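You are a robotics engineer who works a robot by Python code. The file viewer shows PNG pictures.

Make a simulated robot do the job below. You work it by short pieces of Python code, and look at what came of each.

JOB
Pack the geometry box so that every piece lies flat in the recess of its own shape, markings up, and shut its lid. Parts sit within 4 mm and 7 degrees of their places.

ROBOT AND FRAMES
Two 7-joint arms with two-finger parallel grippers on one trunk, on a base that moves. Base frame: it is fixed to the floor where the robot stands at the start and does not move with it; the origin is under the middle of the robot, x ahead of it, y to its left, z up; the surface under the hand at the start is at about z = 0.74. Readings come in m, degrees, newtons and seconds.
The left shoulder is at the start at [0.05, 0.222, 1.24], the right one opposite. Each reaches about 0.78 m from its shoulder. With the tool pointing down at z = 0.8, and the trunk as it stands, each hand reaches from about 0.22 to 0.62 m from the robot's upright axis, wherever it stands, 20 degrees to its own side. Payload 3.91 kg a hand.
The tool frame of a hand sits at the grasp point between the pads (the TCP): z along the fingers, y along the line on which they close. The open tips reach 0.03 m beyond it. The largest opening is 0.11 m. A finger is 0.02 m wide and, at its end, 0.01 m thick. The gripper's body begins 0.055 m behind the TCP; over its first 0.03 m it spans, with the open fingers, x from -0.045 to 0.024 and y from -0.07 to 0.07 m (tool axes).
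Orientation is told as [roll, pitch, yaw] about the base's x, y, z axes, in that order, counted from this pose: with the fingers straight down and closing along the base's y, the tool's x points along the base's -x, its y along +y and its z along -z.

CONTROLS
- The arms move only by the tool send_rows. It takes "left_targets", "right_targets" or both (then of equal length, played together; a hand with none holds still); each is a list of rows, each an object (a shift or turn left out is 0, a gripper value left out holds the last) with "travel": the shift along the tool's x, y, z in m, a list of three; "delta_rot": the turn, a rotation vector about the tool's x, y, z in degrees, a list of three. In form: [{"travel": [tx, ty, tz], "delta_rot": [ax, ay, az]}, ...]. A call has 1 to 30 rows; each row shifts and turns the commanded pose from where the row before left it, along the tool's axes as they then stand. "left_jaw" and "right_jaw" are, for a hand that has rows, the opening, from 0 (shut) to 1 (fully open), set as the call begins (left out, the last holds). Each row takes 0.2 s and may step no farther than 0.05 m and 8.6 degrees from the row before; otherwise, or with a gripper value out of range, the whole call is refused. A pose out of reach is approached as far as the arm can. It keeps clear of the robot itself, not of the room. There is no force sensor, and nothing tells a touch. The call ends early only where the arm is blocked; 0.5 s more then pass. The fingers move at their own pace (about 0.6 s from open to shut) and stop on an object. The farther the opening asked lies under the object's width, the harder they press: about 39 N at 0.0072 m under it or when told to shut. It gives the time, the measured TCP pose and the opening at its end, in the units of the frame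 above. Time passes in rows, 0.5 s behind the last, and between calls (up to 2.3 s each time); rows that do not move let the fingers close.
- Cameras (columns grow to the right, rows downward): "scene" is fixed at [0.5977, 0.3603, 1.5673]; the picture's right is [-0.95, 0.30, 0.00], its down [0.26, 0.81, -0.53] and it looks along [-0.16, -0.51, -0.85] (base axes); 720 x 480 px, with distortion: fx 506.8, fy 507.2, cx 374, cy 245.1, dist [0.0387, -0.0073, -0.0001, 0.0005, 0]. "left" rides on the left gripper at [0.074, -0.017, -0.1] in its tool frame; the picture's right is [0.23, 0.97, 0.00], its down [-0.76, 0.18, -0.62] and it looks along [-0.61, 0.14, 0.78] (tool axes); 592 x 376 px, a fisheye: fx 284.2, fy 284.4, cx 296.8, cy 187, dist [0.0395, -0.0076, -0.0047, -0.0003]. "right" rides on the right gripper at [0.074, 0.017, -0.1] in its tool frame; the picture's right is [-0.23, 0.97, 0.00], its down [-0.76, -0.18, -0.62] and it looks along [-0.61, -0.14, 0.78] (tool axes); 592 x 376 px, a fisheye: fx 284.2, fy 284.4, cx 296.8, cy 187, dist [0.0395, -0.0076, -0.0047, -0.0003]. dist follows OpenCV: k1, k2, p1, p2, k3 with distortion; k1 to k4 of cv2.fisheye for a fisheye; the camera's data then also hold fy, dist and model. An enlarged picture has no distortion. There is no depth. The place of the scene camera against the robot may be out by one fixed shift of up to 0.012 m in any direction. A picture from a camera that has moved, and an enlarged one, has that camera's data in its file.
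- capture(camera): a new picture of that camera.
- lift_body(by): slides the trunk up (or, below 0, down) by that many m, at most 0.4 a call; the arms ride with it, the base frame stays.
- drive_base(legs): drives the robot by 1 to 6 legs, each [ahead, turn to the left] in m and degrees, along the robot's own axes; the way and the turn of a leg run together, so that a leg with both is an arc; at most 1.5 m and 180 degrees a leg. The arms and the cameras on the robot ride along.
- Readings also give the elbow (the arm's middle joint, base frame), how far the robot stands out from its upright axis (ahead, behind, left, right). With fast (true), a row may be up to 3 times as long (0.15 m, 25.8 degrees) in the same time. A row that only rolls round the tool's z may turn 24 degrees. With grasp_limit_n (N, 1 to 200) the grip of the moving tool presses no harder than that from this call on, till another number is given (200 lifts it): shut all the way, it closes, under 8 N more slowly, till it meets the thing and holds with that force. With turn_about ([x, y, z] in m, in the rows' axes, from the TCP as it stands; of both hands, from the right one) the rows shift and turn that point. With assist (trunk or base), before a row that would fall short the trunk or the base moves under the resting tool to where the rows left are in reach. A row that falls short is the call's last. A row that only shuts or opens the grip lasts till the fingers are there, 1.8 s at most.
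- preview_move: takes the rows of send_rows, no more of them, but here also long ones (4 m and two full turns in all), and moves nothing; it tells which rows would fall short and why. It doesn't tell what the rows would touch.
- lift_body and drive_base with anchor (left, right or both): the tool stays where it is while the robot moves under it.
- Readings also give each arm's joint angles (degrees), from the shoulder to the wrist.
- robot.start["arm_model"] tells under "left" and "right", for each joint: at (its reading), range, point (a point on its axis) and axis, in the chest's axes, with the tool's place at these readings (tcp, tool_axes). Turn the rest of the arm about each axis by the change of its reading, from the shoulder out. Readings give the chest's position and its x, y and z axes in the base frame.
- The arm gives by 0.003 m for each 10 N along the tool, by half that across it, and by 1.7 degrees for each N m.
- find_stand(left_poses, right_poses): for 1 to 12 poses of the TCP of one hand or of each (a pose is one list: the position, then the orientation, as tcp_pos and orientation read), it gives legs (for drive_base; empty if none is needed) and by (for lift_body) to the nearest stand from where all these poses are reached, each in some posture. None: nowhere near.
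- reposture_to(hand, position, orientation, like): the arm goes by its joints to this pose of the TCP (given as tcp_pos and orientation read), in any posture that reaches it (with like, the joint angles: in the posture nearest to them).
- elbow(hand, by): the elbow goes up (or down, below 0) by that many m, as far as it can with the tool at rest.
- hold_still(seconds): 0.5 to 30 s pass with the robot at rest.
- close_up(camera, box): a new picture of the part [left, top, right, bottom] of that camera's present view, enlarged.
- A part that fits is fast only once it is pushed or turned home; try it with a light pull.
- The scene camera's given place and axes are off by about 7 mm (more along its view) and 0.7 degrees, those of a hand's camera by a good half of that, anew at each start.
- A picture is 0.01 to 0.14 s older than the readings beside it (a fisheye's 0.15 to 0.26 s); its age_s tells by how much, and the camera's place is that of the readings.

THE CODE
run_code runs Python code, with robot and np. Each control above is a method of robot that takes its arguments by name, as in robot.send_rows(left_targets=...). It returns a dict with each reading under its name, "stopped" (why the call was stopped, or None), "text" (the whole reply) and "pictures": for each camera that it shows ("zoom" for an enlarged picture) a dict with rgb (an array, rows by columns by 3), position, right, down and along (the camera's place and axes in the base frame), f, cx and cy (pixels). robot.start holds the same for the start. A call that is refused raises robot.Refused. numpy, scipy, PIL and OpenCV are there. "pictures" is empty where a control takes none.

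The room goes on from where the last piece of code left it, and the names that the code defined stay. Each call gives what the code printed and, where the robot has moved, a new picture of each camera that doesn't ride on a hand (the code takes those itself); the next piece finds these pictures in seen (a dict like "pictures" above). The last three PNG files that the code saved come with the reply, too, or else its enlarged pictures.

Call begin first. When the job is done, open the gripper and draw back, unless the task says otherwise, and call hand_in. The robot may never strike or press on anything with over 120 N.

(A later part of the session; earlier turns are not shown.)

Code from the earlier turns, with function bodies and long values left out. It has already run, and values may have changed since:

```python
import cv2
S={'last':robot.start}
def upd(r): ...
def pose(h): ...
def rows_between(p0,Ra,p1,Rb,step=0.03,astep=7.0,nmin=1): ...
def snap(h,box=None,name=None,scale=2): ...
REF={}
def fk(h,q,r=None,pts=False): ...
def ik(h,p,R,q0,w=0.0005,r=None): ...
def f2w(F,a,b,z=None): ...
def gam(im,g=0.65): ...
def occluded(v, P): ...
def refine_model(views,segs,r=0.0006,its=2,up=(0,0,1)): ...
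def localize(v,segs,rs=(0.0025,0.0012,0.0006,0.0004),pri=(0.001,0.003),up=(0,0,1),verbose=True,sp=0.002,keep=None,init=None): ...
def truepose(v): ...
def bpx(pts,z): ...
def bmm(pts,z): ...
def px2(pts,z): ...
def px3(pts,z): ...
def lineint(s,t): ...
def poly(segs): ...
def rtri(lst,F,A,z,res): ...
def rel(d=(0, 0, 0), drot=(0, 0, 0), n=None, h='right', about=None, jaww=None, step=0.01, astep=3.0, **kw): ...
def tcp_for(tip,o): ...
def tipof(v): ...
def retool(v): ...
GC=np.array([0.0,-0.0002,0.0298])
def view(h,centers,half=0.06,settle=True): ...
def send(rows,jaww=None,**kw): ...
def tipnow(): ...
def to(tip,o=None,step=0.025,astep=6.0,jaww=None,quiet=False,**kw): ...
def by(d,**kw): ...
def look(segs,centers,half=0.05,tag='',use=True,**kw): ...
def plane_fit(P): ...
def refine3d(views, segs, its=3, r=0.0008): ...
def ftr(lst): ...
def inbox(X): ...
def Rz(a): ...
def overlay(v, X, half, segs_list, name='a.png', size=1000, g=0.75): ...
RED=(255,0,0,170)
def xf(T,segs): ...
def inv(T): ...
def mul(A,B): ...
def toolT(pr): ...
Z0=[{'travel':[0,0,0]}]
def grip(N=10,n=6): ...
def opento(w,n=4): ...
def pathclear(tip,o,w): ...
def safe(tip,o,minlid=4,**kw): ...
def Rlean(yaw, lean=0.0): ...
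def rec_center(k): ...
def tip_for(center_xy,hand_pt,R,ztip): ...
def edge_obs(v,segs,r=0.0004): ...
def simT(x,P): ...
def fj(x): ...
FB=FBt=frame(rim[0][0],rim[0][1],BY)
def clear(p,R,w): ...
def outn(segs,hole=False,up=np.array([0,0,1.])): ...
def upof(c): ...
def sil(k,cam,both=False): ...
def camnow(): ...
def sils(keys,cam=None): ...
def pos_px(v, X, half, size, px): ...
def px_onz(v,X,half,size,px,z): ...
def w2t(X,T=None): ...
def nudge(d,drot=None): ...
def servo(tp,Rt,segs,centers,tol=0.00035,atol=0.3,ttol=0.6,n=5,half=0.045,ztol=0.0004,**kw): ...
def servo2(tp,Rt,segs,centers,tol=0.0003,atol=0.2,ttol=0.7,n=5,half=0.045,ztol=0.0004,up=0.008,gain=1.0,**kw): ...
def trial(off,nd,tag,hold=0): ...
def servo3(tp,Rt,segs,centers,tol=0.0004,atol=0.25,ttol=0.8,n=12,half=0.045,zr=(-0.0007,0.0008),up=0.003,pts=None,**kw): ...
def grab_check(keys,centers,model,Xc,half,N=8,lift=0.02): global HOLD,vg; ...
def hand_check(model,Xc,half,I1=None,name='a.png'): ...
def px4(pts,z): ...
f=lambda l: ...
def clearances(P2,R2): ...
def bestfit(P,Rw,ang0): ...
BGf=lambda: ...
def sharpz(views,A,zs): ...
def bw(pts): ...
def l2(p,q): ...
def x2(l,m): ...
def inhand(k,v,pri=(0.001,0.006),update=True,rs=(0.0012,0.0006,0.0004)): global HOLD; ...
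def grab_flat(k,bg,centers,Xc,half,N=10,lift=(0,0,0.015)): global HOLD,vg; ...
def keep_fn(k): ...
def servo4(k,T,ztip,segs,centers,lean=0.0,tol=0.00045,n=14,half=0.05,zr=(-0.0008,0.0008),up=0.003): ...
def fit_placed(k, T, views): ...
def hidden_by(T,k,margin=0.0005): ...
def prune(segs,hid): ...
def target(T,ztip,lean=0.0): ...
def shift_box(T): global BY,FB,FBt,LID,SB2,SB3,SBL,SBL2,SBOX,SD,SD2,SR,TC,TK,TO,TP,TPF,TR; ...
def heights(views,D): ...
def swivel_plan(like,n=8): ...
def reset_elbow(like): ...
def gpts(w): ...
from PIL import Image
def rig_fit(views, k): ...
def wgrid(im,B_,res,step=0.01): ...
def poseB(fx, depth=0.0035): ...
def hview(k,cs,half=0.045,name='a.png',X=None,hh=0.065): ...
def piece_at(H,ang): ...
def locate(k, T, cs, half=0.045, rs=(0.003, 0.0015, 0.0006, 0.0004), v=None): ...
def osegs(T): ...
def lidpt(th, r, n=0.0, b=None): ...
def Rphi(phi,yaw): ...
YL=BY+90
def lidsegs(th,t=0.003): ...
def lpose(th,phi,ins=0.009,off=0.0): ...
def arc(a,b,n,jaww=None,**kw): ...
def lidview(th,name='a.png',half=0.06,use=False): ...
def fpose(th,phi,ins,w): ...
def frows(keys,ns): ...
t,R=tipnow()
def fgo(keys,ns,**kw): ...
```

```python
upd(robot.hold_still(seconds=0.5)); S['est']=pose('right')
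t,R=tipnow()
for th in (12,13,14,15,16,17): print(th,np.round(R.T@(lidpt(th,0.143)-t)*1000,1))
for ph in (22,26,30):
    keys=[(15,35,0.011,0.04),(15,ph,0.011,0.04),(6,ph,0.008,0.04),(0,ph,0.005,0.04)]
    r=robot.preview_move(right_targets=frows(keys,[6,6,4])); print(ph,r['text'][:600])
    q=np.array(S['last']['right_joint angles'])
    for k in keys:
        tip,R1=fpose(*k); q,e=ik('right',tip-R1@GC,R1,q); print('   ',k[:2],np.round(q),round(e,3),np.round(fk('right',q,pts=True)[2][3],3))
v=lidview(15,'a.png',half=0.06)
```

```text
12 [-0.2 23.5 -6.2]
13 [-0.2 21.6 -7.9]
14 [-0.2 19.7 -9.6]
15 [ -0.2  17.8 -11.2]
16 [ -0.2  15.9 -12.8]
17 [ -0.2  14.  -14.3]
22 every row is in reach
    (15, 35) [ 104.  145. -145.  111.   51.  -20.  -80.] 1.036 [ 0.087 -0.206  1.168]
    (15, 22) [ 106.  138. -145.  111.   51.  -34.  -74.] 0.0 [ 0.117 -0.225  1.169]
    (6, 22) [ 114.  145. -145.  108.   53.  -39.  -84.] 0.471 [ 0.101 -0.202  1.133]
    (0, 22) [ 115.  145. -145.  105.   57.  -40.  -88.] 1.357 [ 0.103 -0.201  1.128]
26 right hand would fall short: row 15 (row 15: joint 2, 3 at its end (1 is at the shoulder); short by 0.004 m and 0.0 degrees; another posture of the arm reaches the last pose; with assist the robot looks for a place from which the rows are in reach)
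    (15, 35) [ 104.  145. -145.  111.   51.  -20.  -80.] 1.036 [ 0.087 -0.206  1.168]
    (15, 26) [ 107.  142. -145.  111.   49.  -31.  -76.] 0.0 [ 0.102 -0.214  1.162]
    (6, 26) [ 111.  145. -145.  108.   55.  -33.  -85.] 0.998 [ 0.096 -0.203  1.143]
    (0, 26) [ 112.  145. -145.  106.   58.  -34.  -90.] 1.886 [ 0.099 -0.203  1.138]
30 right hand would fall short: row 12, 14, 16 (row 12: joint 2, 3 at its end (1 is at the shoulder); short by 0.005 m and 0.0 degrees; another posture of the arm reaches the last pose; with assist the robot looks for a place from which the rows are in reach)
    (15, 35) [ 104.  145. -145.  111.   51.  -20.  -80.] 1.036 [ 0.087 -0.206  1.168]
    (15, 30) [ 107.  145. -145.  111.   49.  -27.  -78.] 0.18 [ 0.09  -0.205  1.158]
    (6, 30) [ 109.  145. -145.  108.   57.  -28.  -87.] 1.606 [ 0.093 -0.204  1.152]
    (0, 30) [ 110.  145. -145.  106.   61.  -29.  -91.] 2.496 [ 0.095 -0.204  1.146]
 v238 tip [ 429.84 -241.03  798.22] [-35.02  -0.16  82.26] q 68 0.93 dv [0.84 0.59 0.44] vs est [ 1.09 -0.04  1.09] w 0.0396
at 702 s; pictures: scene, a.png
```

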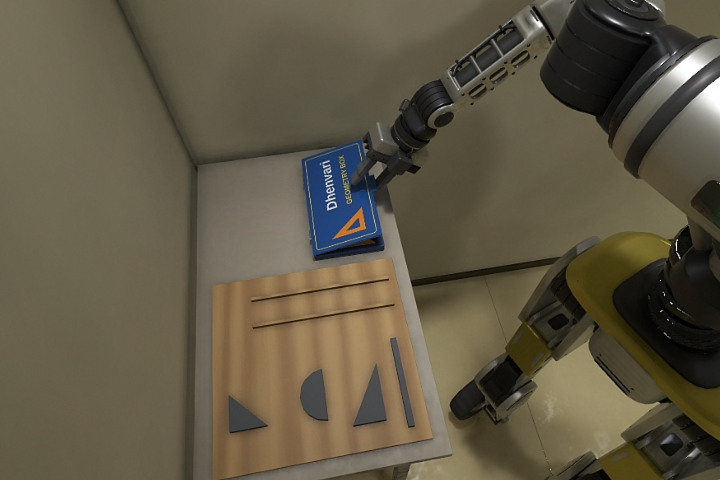

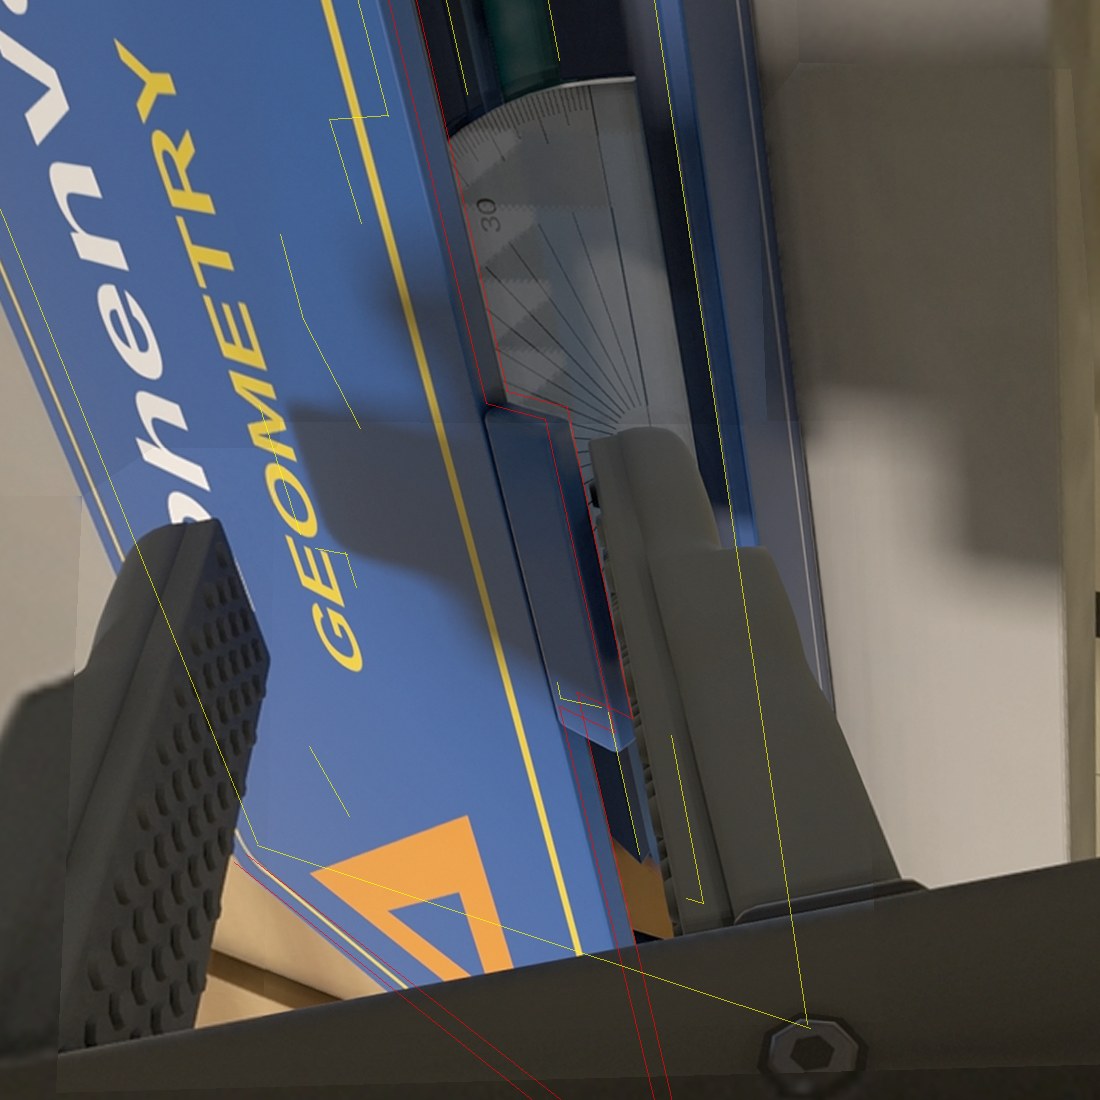

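```python
r=upd(robot.lift_body(by=-0.055,anchor='right')); print(r['text'])
upd(robot.hold_still(seconds=0.5)); S['est']=pose('right')
t,R=tipnow(); print(t)
v=lidview(15,'a.png',half=0.06)
keys=[(14.5,35,0.011,0.04),(6,35,0.008,0.04),(0,35,0.005,0.04)]
r=robot.preview_move(right_targets=frows(keys,[6,4])); print(r['text'][:600])
```

```text
clock: 703.2
left_tcp_pos: [0.4179, 0.5559, 0.9485]
left_orientation: [-0.2, 0.2, 145.3]
left_grip_width: 0.1102
left_joint angles: [59.7, 65.6, -66.5, 127.7, -102.4, 93.7, 9.5]
left_elbow: [0.1964, 0.744, 1.1231]
right_tcp_pos: [0.4126, -0.2397, 0.8217]
right_orientation: [-35.1, -0.1, 82.1]
right_grip_width: 0.0397
right_joint angles: [95.7, 146.6, -137.2, 119.4, 49.4, -21.3, -74.1]
right_elbow: [0.072, -0.2056, 1.1458]
trunk travel left (down, up): [-0.429, 0.054]
robot x, y, heading: [0.1528, 0.2295, 14.9]
stands out: [0.426, 0.293, 0.552, 0.582]
chest position: [0.1531, 0.2293, 1.1857]
chest axes: [[0.9663, 0.2575, 0.0001], [-0.2575, 0.9663, 0.0], [-0.0001, 0.0, 1.0]]
[ 0.4297 -0.242   0.7971]
 v239 tip [ 430.28 -241.21  797.3 ] [-34.96  -0.11  82.25] q 67 0.91 dv [ 0.45  0.02 -0.  ] vs est [0.54 0.82 0.17] w 0.0396
every row is in reach
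at 704 s; pictures: scene, a.png
```

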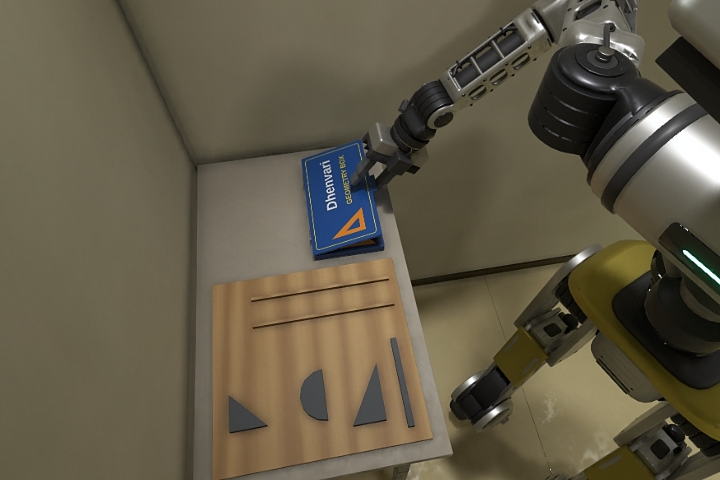

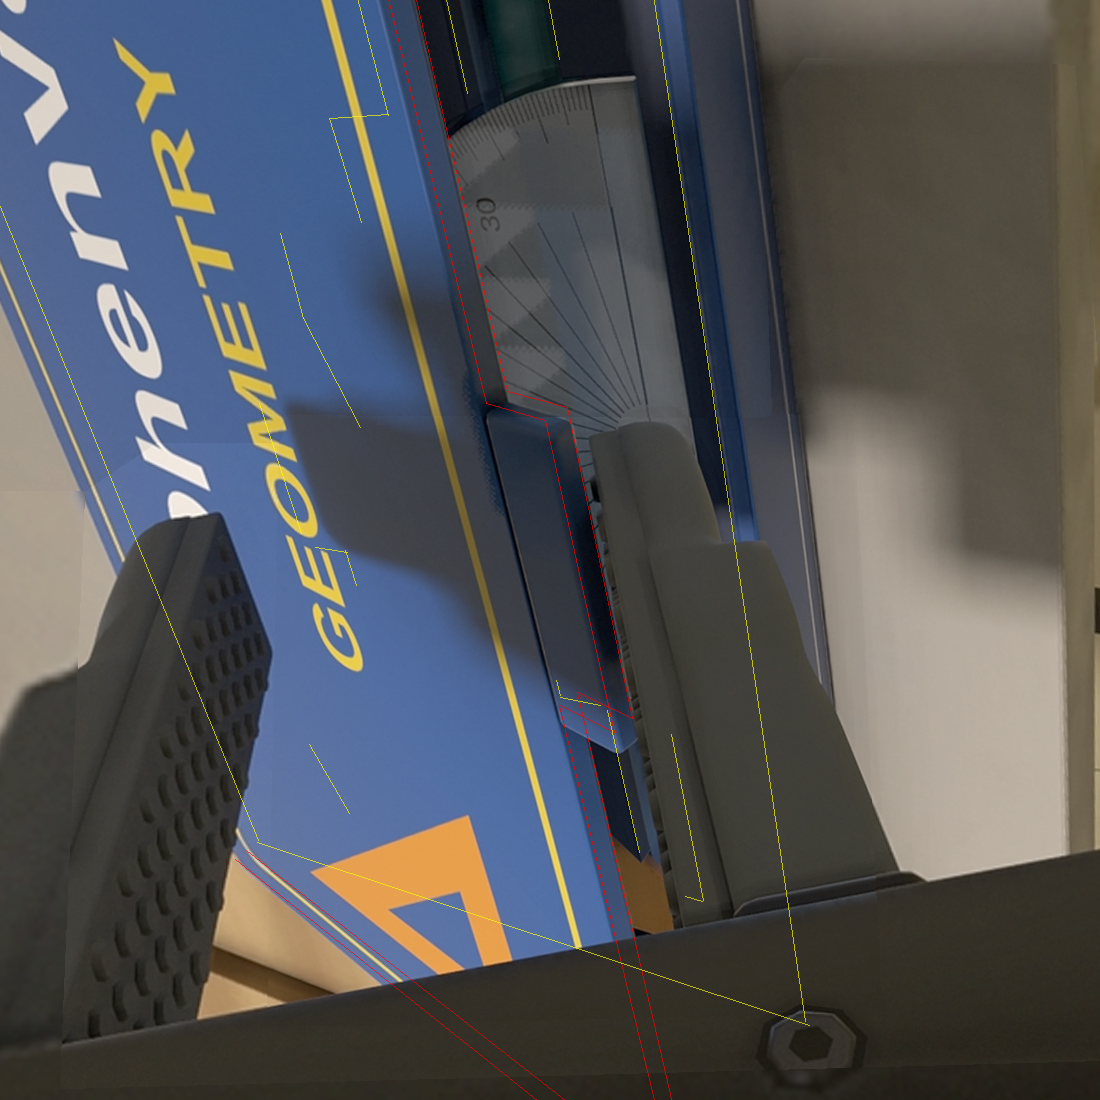

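```python
fgo([(14,35,0.010,0.04),(6,35,0.007,0.04)],[8])
v=lidview(7,'b.png',half=0.06)
fgo([(6,35,0.007,0.04),(0,35,0.004,0.04)],[8])
by(np.r_[-FB[1]*0.005,0.0],step=0.001); send(Z0*2)
v=view('right',[lidpt(0,0.135),lidpt(0,0.135,0,0.04)],half=0.05); v['dv']=np.zeros(6)
overlay(v,lidpt(0,0.135),0.06,[(lidsegs(0),RED)],'a.png',1100)
```

```text
(6, 35, 0.007, 0.04) [0.4064, -0.2353, 0.805] [-35.1, -0.1, 82.1] 0.0396 [93.2, 142.7, -141.8, 117.5, 35.5, -15.6, -58.5] [0.0856, -0.2153, 1.1566]
Traceback (most recent call last):
  File "code129", line 15, in lidview
    v=look(SB5,CL2+[lidpt(th,0.135)],half=0.05,use=use,keep=keep)
  File "code41", line 44, in look
    localize(v,segs,verbose=False,init=init,**kw); t,o=tipof(v)
    ~~~~~~~~^^^^^^^^^^^^^^^^^^^^^^^^^^^^^^^^^^^^^
  File "code35", line 59, in localize
    s,ok,N,g=emeas(v,P,T,r,up); c,C=campose(v['fish'],None,v['dv']); D=((P+s[:,None]*N-c)@C)[ok]; Pk,Tk=P[ok],T[ok]
             ~~~~~^^^^^^^^^^^^
  File "code35", line 31, in emeas
    im=np.log(im.reshape(len(P),5,len(ss),3).astype(float).mean(1)+12); ok=ok.reshape(len(P),-1).all(1)|usefish
                                                                           ~~~~~~~~~~^^^^^^^^^^^
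ValueError: cannot reshape array of size 0 into shape (0,newaxis)
at 708 s; pictures: scene, 1773_zoom.png, 1774_zoom.png, 1775_zoom.png
```

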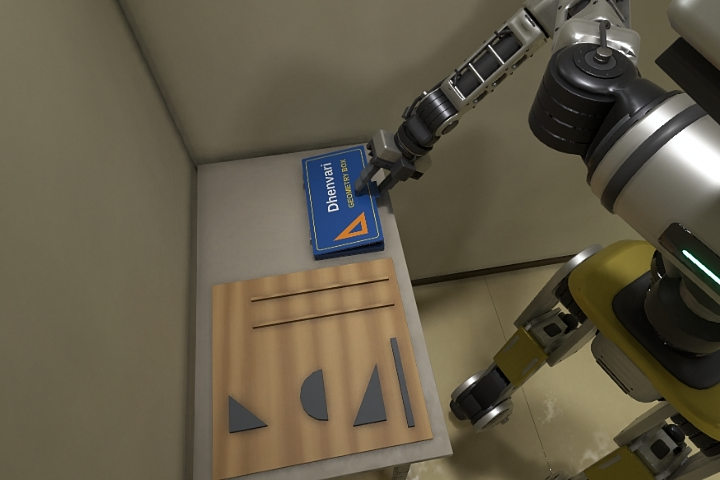

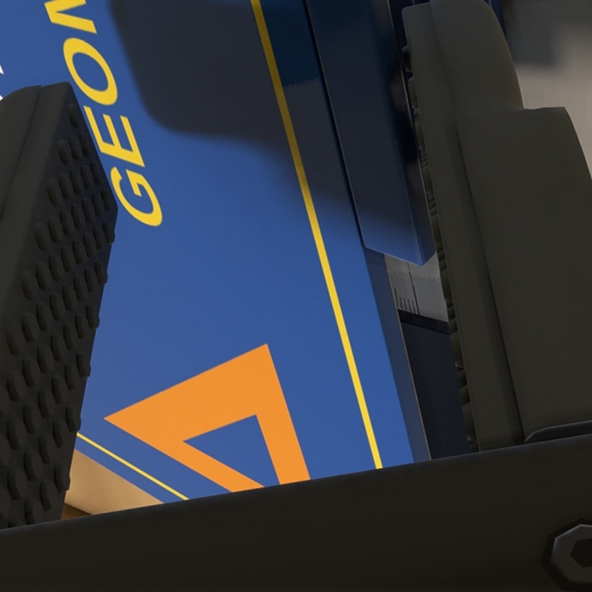

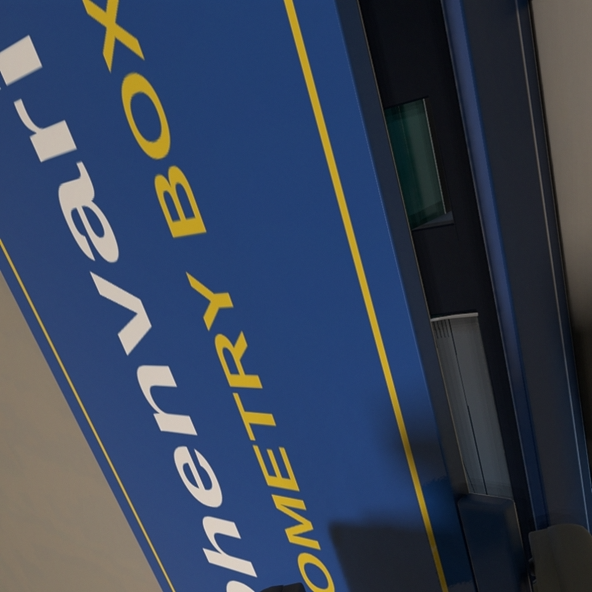

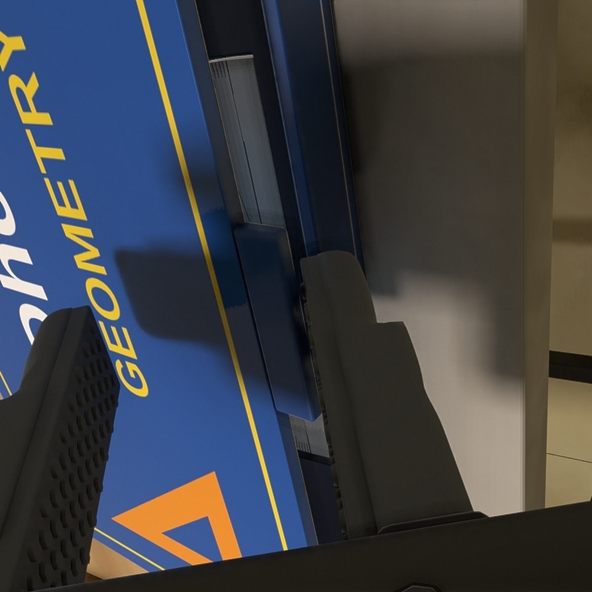

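```python
fgo([(6,35,0.007,0.04),(0,35,0.004,0.04)],[8])
by(np.r_[-FB[1]*0.005,0.0],step=0.001); send(Z0*2)
v=view('right',[lidpt(0,0.135),lidpt(0,0.135,0,0.04),lidpt(0,0.135,0,0.18)],half=0.05); v['dv']=np.zeros(6)
overlay(v,lidpt(0,0.135),0.06,[(lidsegs(0),RED)],'a.png',1100,0.6)
snap('scene',[290,135,410,270],'b.png',1.5)
```

```text
(0, 35, 0.004, 0.04) [0.4045, -0.2343, 0.792] [-35.1, -0.1, 82.1] 0.0396 [95.7, 142.9, -144.3, 115.6, 34.0, -15.1, -58.8] [0.0878, -0.2142, 1.1483]
to [ 416.7 -239.1  767.2] read [0.4005, -0.2362, 0.7937] [-35.1, -0.1, 82.1] w 0.0396 q [95.0, 143.4, -144.3, 115.8, 33.8, -14.5, -58.9] elbow 0.147
at 712 s; pictures: scene, a.png, b.png
```

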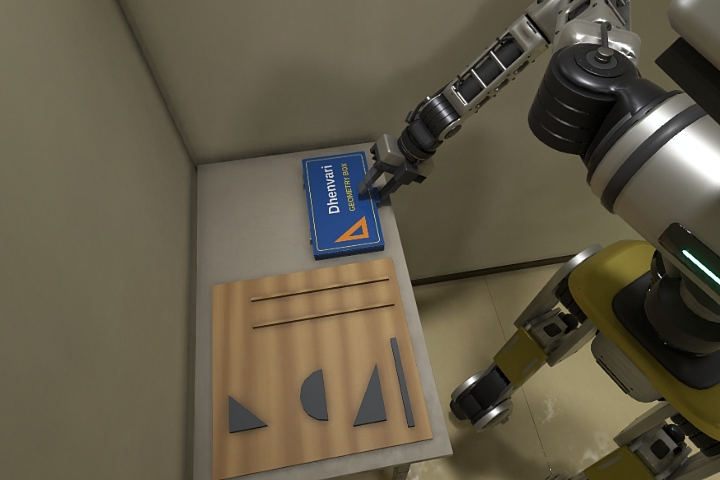

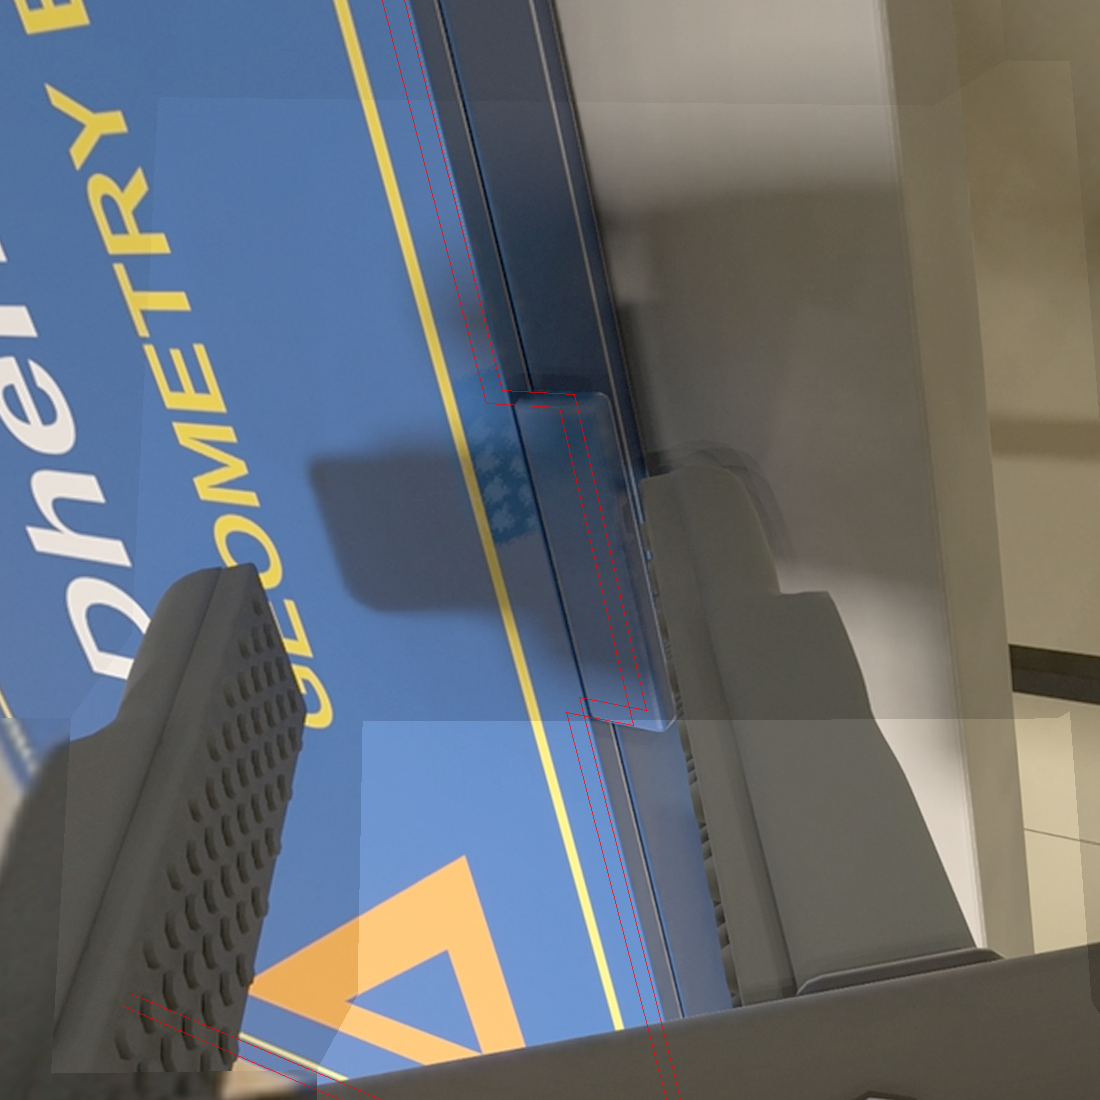

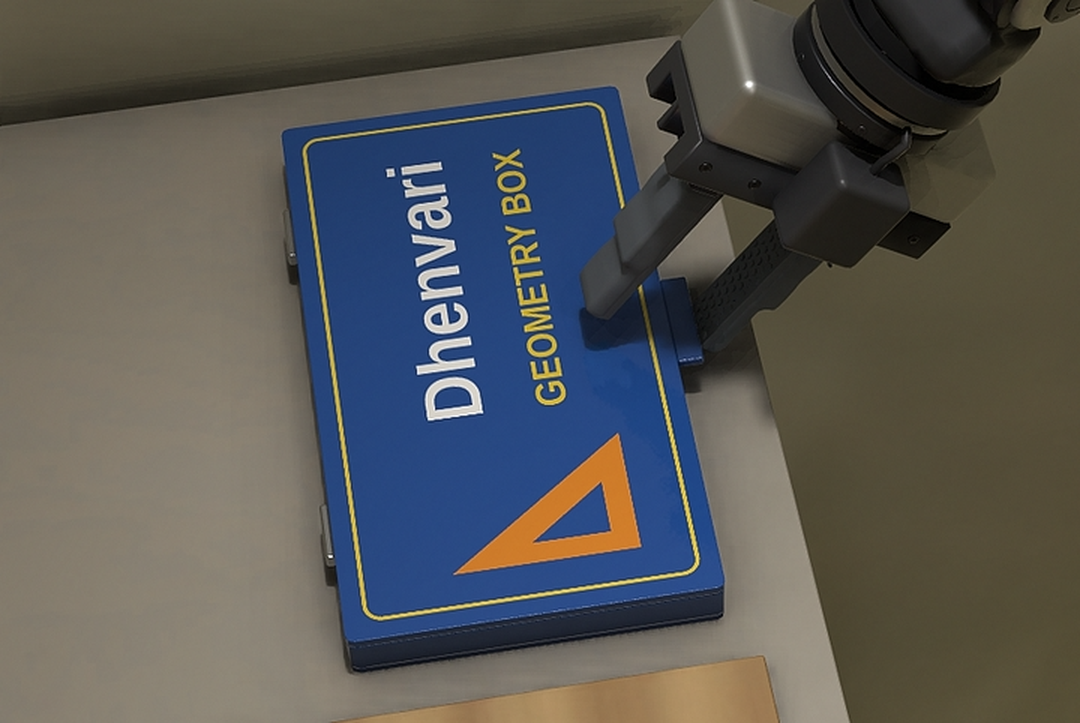

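```python
t,R=tipnow()
by(-R[:,2]*0.010+[0,0,0.002],step=0.003)
by([0.0,0,0.025],step=0.008)
to(f2w(FB,0.012,0.116,0.80),[0,0,YL],step=0.01,astep=4,jaww=0.0,grasp_limit_n=10); send(Z0*8)
v=view('right',[lidpt(0,0.135),lidpt(0,0.135,0,0.04),lidpt(0,0.135,0,0.18)],half=0.05); v['dv']=np.zeros(6); print(v['w'])
overlay(v,lidpt(0,0.12),0.08,[(lidsegs(0),RED)],'a.png',1100,0.6)
REF['shut1']=snap('scene',[345,225,400,270],'b.png',1.5)
```

```text
to [ 411.  -238.3  777.4] read [0.393, -0.233, 0.8022] [-35.1, -0.1, 82.1] w 0.0397 q [92.3, 144.4, -142.8, 117.9, 34.0, -14.1, -58.6] elbow 0.144
to [ 411.  -238.3  802.4] read [0.3943, -0.2345, 0.8288] [-35.1, -0.1, 82.1] w 0.0397 q [86.3, 144.2, -137.7, 121.7, 36.2, -14.0, -57.1] elbow 0.146
to [ 424.4 -240.2  800. ] read [0.4243, -0.2387, 0.8308] [0.2, -0.4, 82.1] w 0.0021 q [59.7, 115.3, -109.4, 113.2, 83.4, -42.0, -68.9] elbow 0.109
0.0
at 719 s; pictures: scene, a.png, b.png
```

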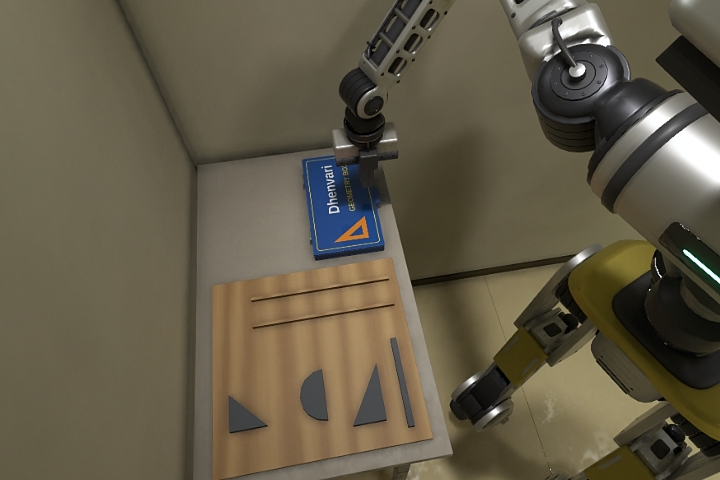

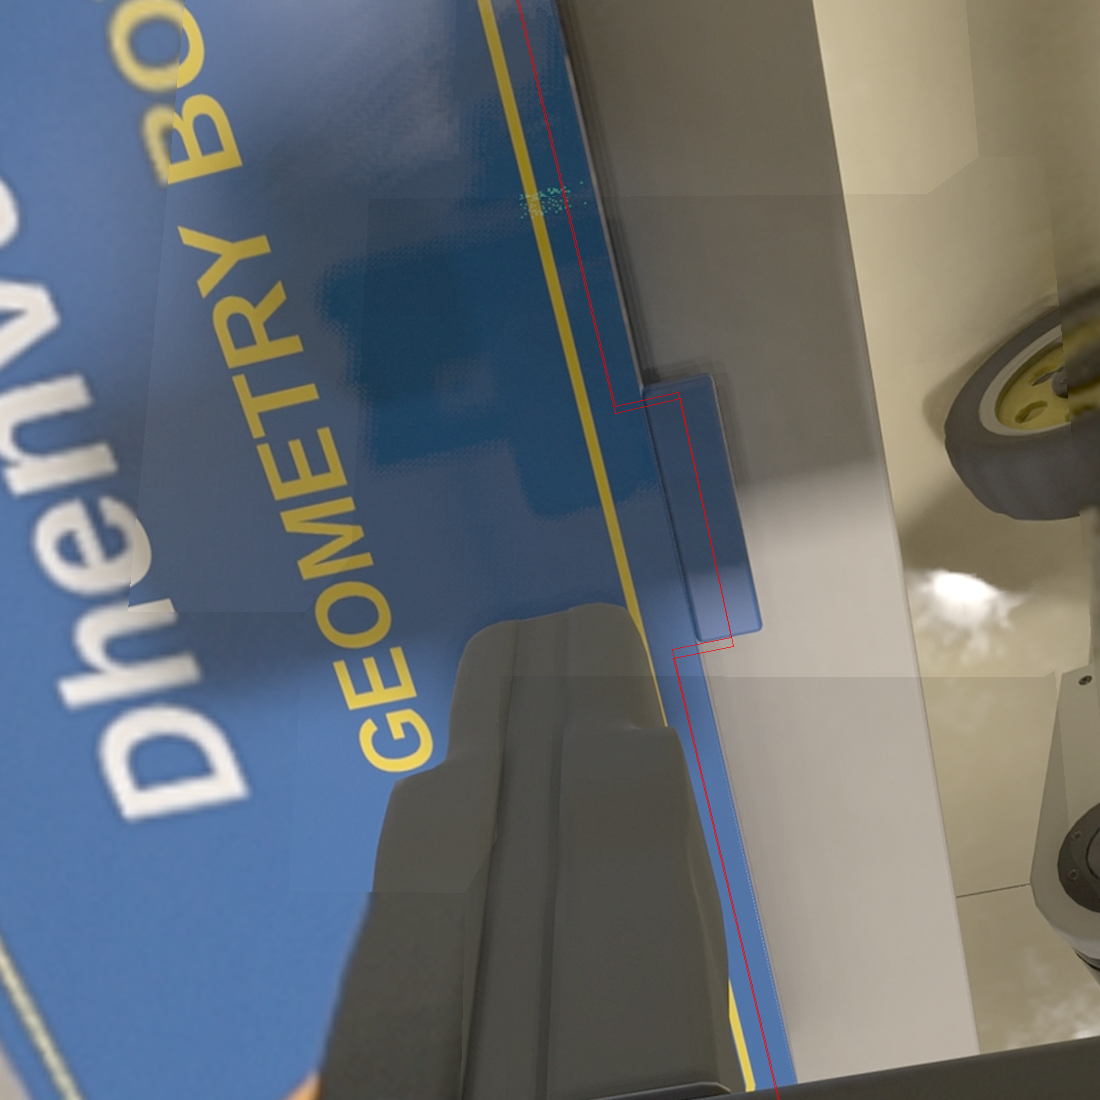

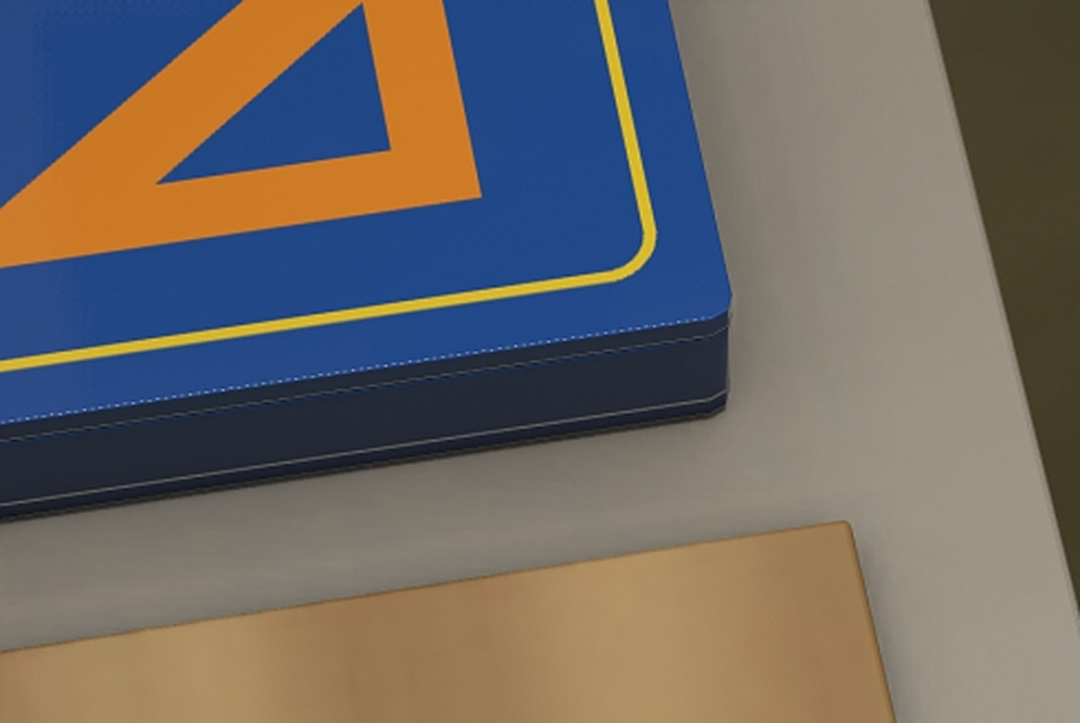

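```python
to(f2w(FB,0.009,0.116,0.767),[0,0,YL],step=0.008)
to(f2w(FB,0.009,0.116,0.759),[0,0,YL],step=0.001)
r=upd(robot.hold_still(seconds=0.5)); print(r['right_tcp_pos'])
p1=snap('scene',[345,225,400,270])
to(f2w(FB,0.009,0.116,0.80),[0,0,YL],step=0.006); send(Z0*2)
p2=snap('scene',[345,225,400,270])
Image.fromarray(np.hstack([REF['shut1']['rgb'],p2['rgb']])).save('a.png')
for p in (p1,p2):
    a=cv2.cvtColor(REF['shut1']['rgb'],cv2.COLOR_RGB2GRAY).astype(np.float32); b=cv2.cvtColor(p['rgb'],cv2.COLOR_RGB2GRAY).astype(np.float32)
    print(cv2.phaseCorrelate(a[20:190,60:460],b[20:190,60:460]),p['rgb'].shape)
```

```text
to [ 421.5 -239.7  767. ] read [0.4205, -0.2377, 0.7982] [0.3, -0.2, 82.2] w 0.0 q [58.6, 110.0, -114.5, 109.8, 80.3, -35.8, -65.2] elbow 0.111
to [ 421.5 -239.7  759. ] read [0.4206, -0.238, 0.7928] [0.2, -0.2, 82.2] w 0.0 q [58.3, 108.8, -115.3, 108.9, 80.0, -34.6, -64.6] elbow 0.111
[0.4206, -0.238, 0.7928]
to [ 421.5 -239.7  800. ] read [0.4216, -0.238, 0.8316] [0.2, -0.2, 82.3] w 0.0 q [59.0, 115.9, -108.8, 114.1, 82.9, -42.0, -68.5] elbow 0.11
((0.006071981396246429, 0.015527403187007849), 0.9584163063897027) (482, 720, 3)
((0.022913519537269167, 0.01969853272696298), 0.95305121061537) (482, 720, 3)
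at 725 s; pictures: scene, a.png
```

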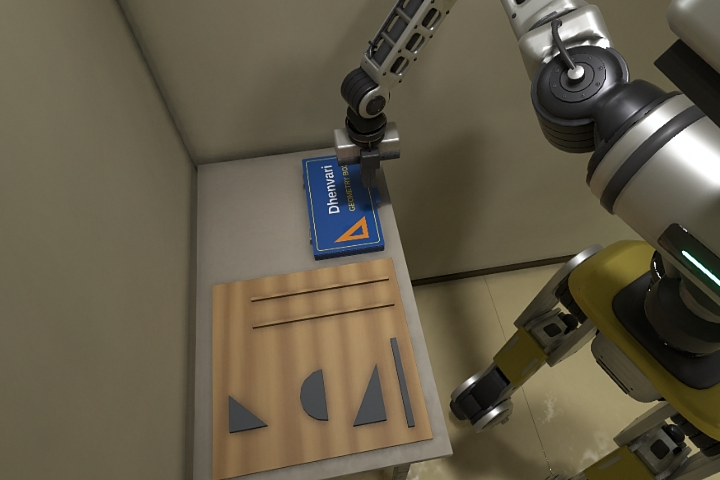

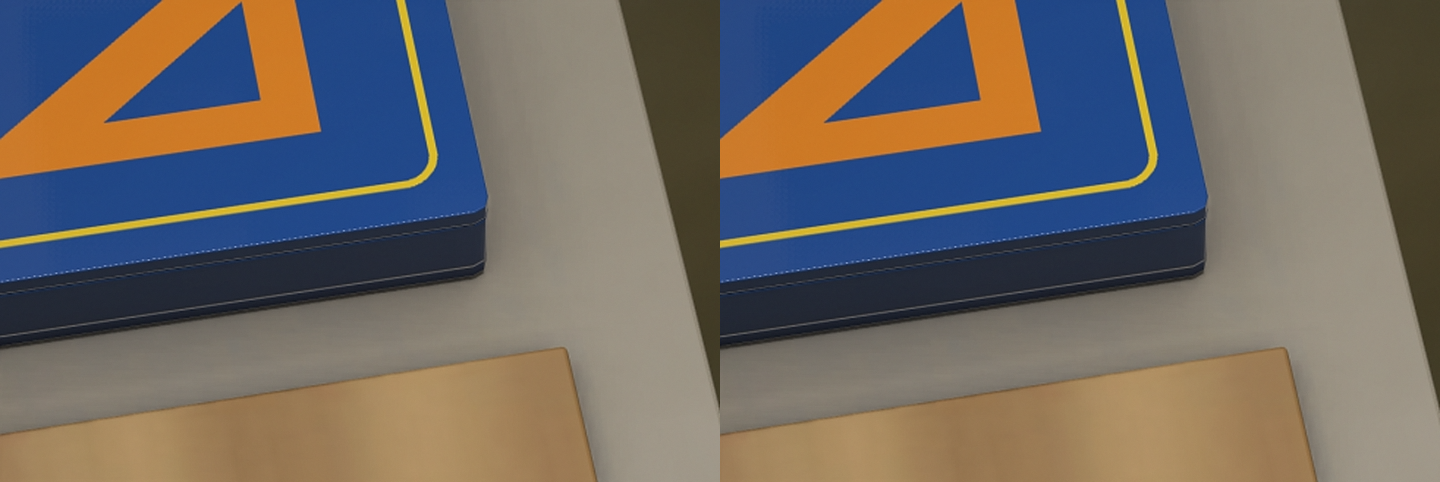

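```python
to(f2w(FB,0.015,0.09,0.86),[0,0,70],step=0.015)
to((0.50,-0.05,0.92),[0,0,20],step=0.02)
to((0.54,0.06,0.95),[0,0,10],step=0.02,jaww=0.11,grasp_limit_n=200); send(Z0*4)
r=upd(robot.hold_still(seconds=2)); print(r['text'])
snap('scene',[285,135,405,275],'a.png',1.5)
```

```text
to [ 431.  -214.8  860. ] read [0.4305, -0.2143, 0.8922] [0.1, -0.1, 70.2] w 0.0 q [60.3, 122.7, -98.1, 123.0, 85.3, -53.6, -54.6] elbow 0.113
to [500. -50. 920.] read [0.4997, -0.0478, 0.9508] [0.1, 0.1, 20.1] w 0.0 q [64.4, 97.9, -76.9, 135.8, 83.7, -79.1, 33.7] elbow 0.124
to [540.  60. 950.] read [0.5391, 0.0621, 0.9842] [0.2, 0.0, 10.1] w 0.1098 q [76.9, 70.6, -77.8, 130.0, 86.7, -92.6, 63.7] elbow 0.195
clock: 733.4
left_tcp_pos: [0.4161, 0.5557, 0.947]
left_orientation: [-0.2, 0.2, 145.3]
left_grip_width: 0.1102
left_joint angles: [60.0, 65.6, -66.2, 127.8, -101.9, 94.1, 9.5]
left_elbow: [0.1973, 0.7431, 1.1222]
right_tcp_pos: [0.539, 0.0619, 0.9838]
right_orientation: [0.2, 0.1, 10.2]
right_grip_width: 0.1098
right_joint angles: [76.8, 70.7, -77.8, 130.0, 86.7, -92.5, 63.6]
right_elbow: [0.4404, -0.2072, 1.1569]
trunk travel left (down, up): [-0.429, 0.054]
robot x, y, heading: [0.1528, 0.2295, 14.9]
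stands out: [0.426, 0.293, 0.552, 0.56]
chest position: [0.1514, 0.2291, 1.1835]
chest axes: [[0.9663, 0.2576, 0.0], [-0.2576, 0.9663, 0.0], [0.0, 0.0, 1.0]]
at 733 s; pictures: scene, a.png
```

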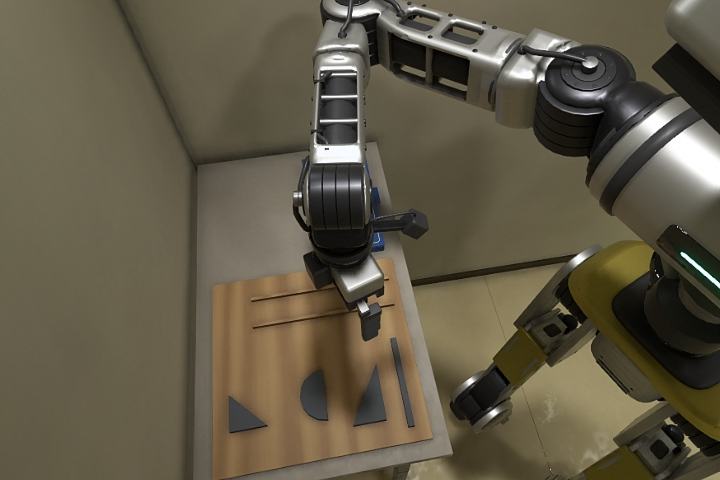

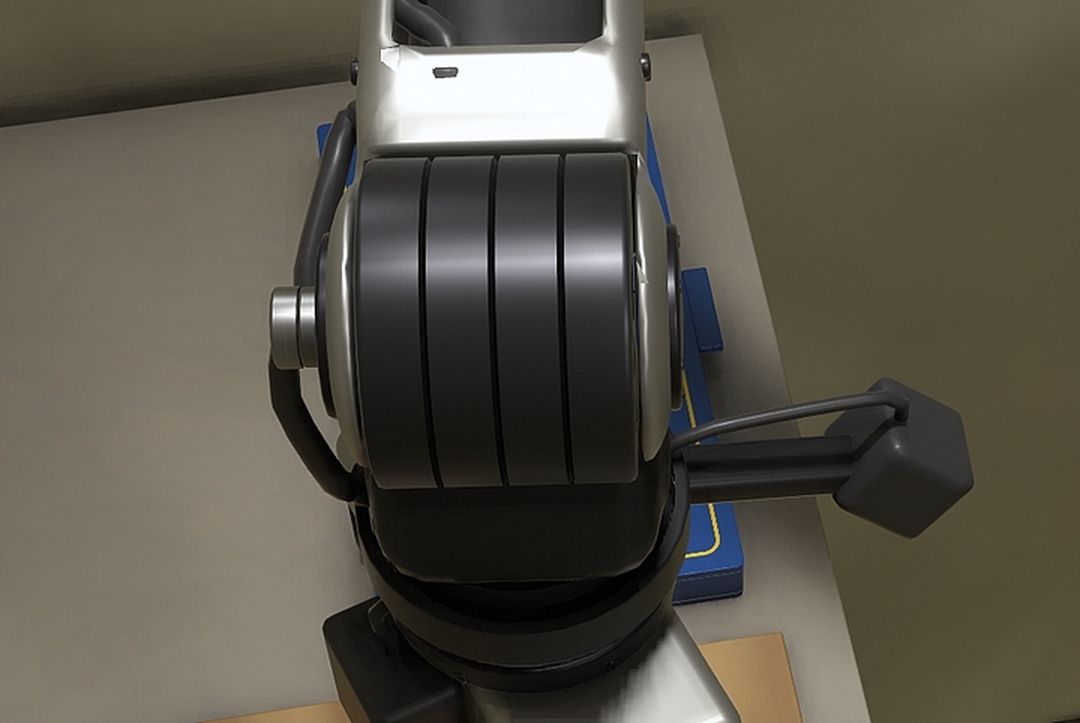

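```python
v=view('right',[f2w(FB,0.06,0.08,0.76)],half=0.15); v['dv']=np.zeros(6)
Image.fromarray(gam(v['fish']['rgb'],0.75)).resize((1184,752),Image.BICUBIC).save('a.png')
overlay(v,f2w(FB,0.06,0.08,0.76),0.12,[],'b.png',1000,0.65)
```

```text
at 734 s; pictures: scene, a.png, b.png
```

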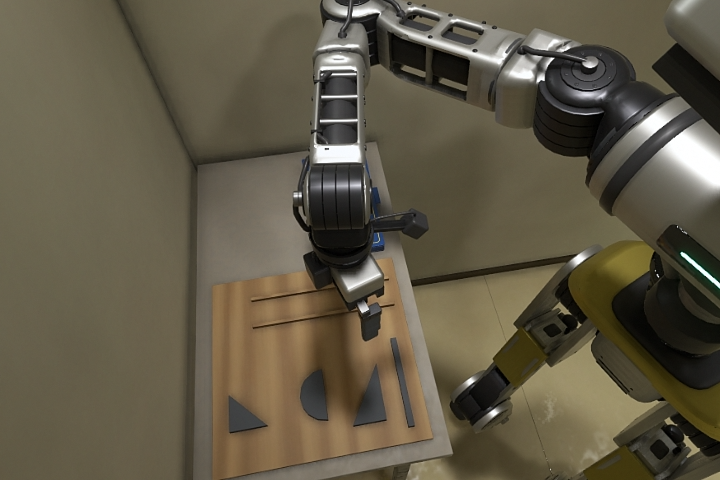

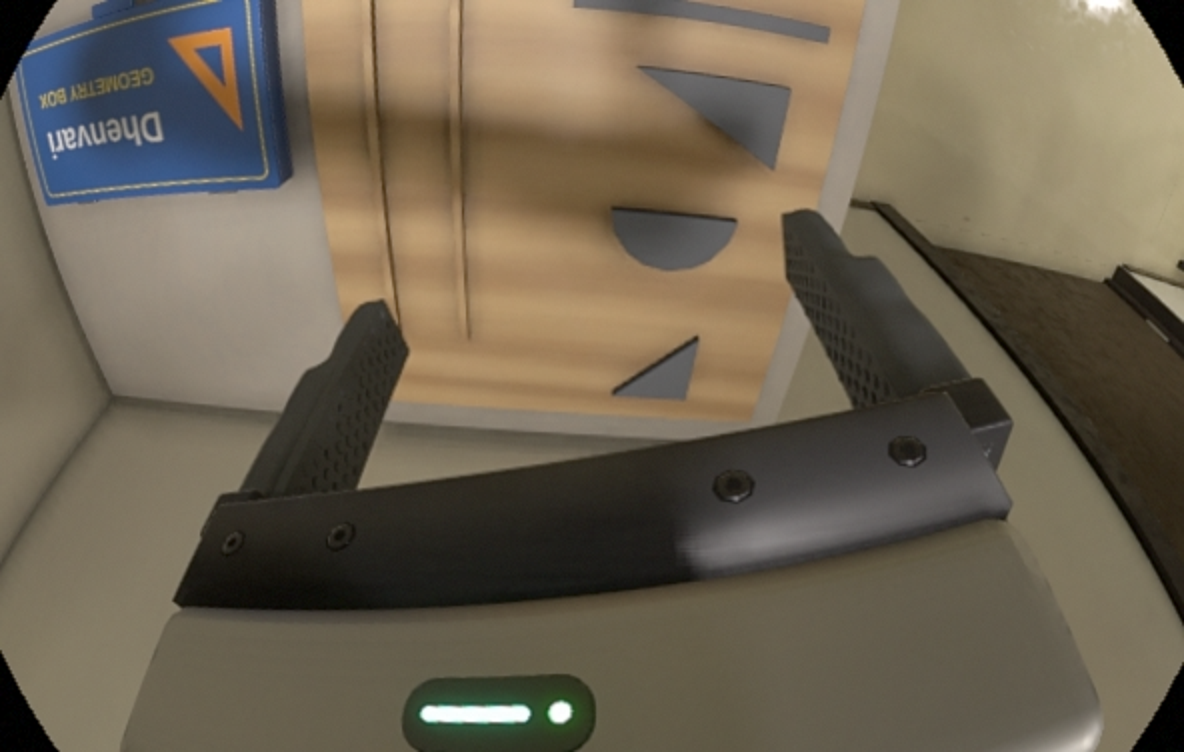

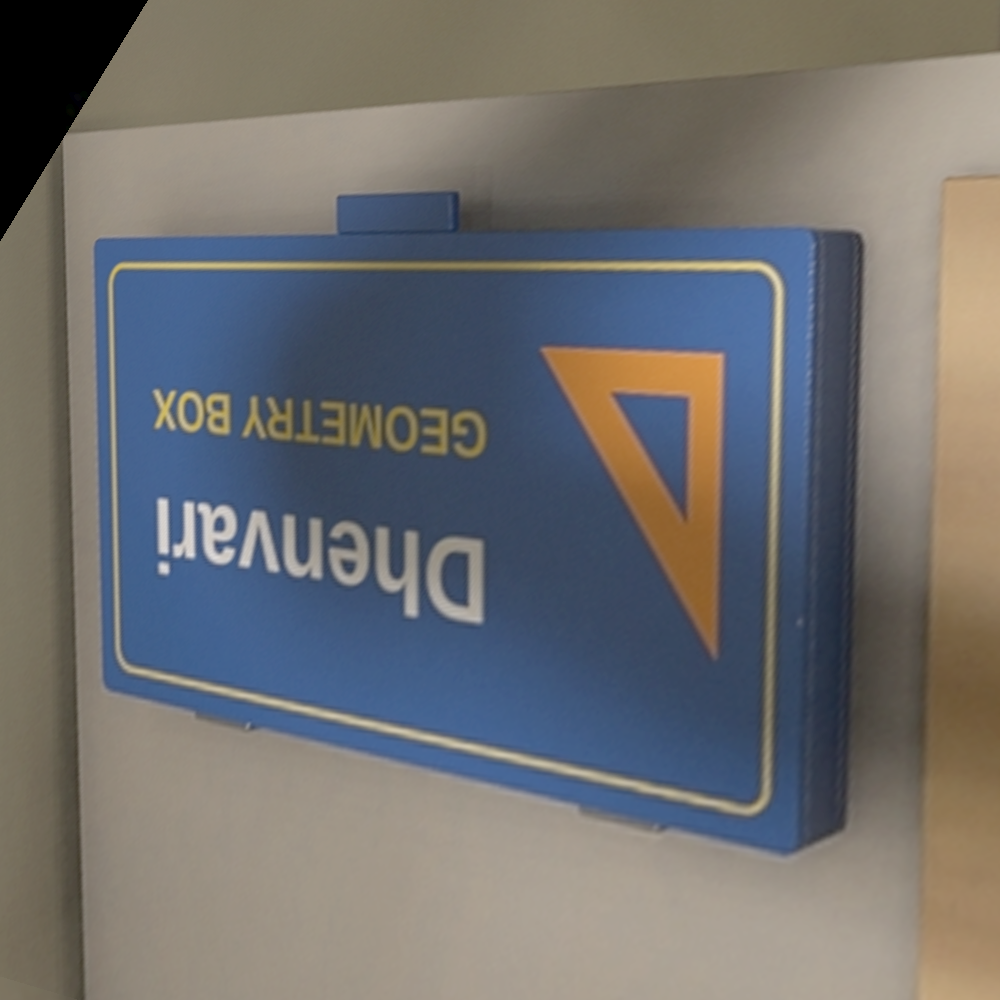

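Request:
hand_in()

```text
Handed in.
```

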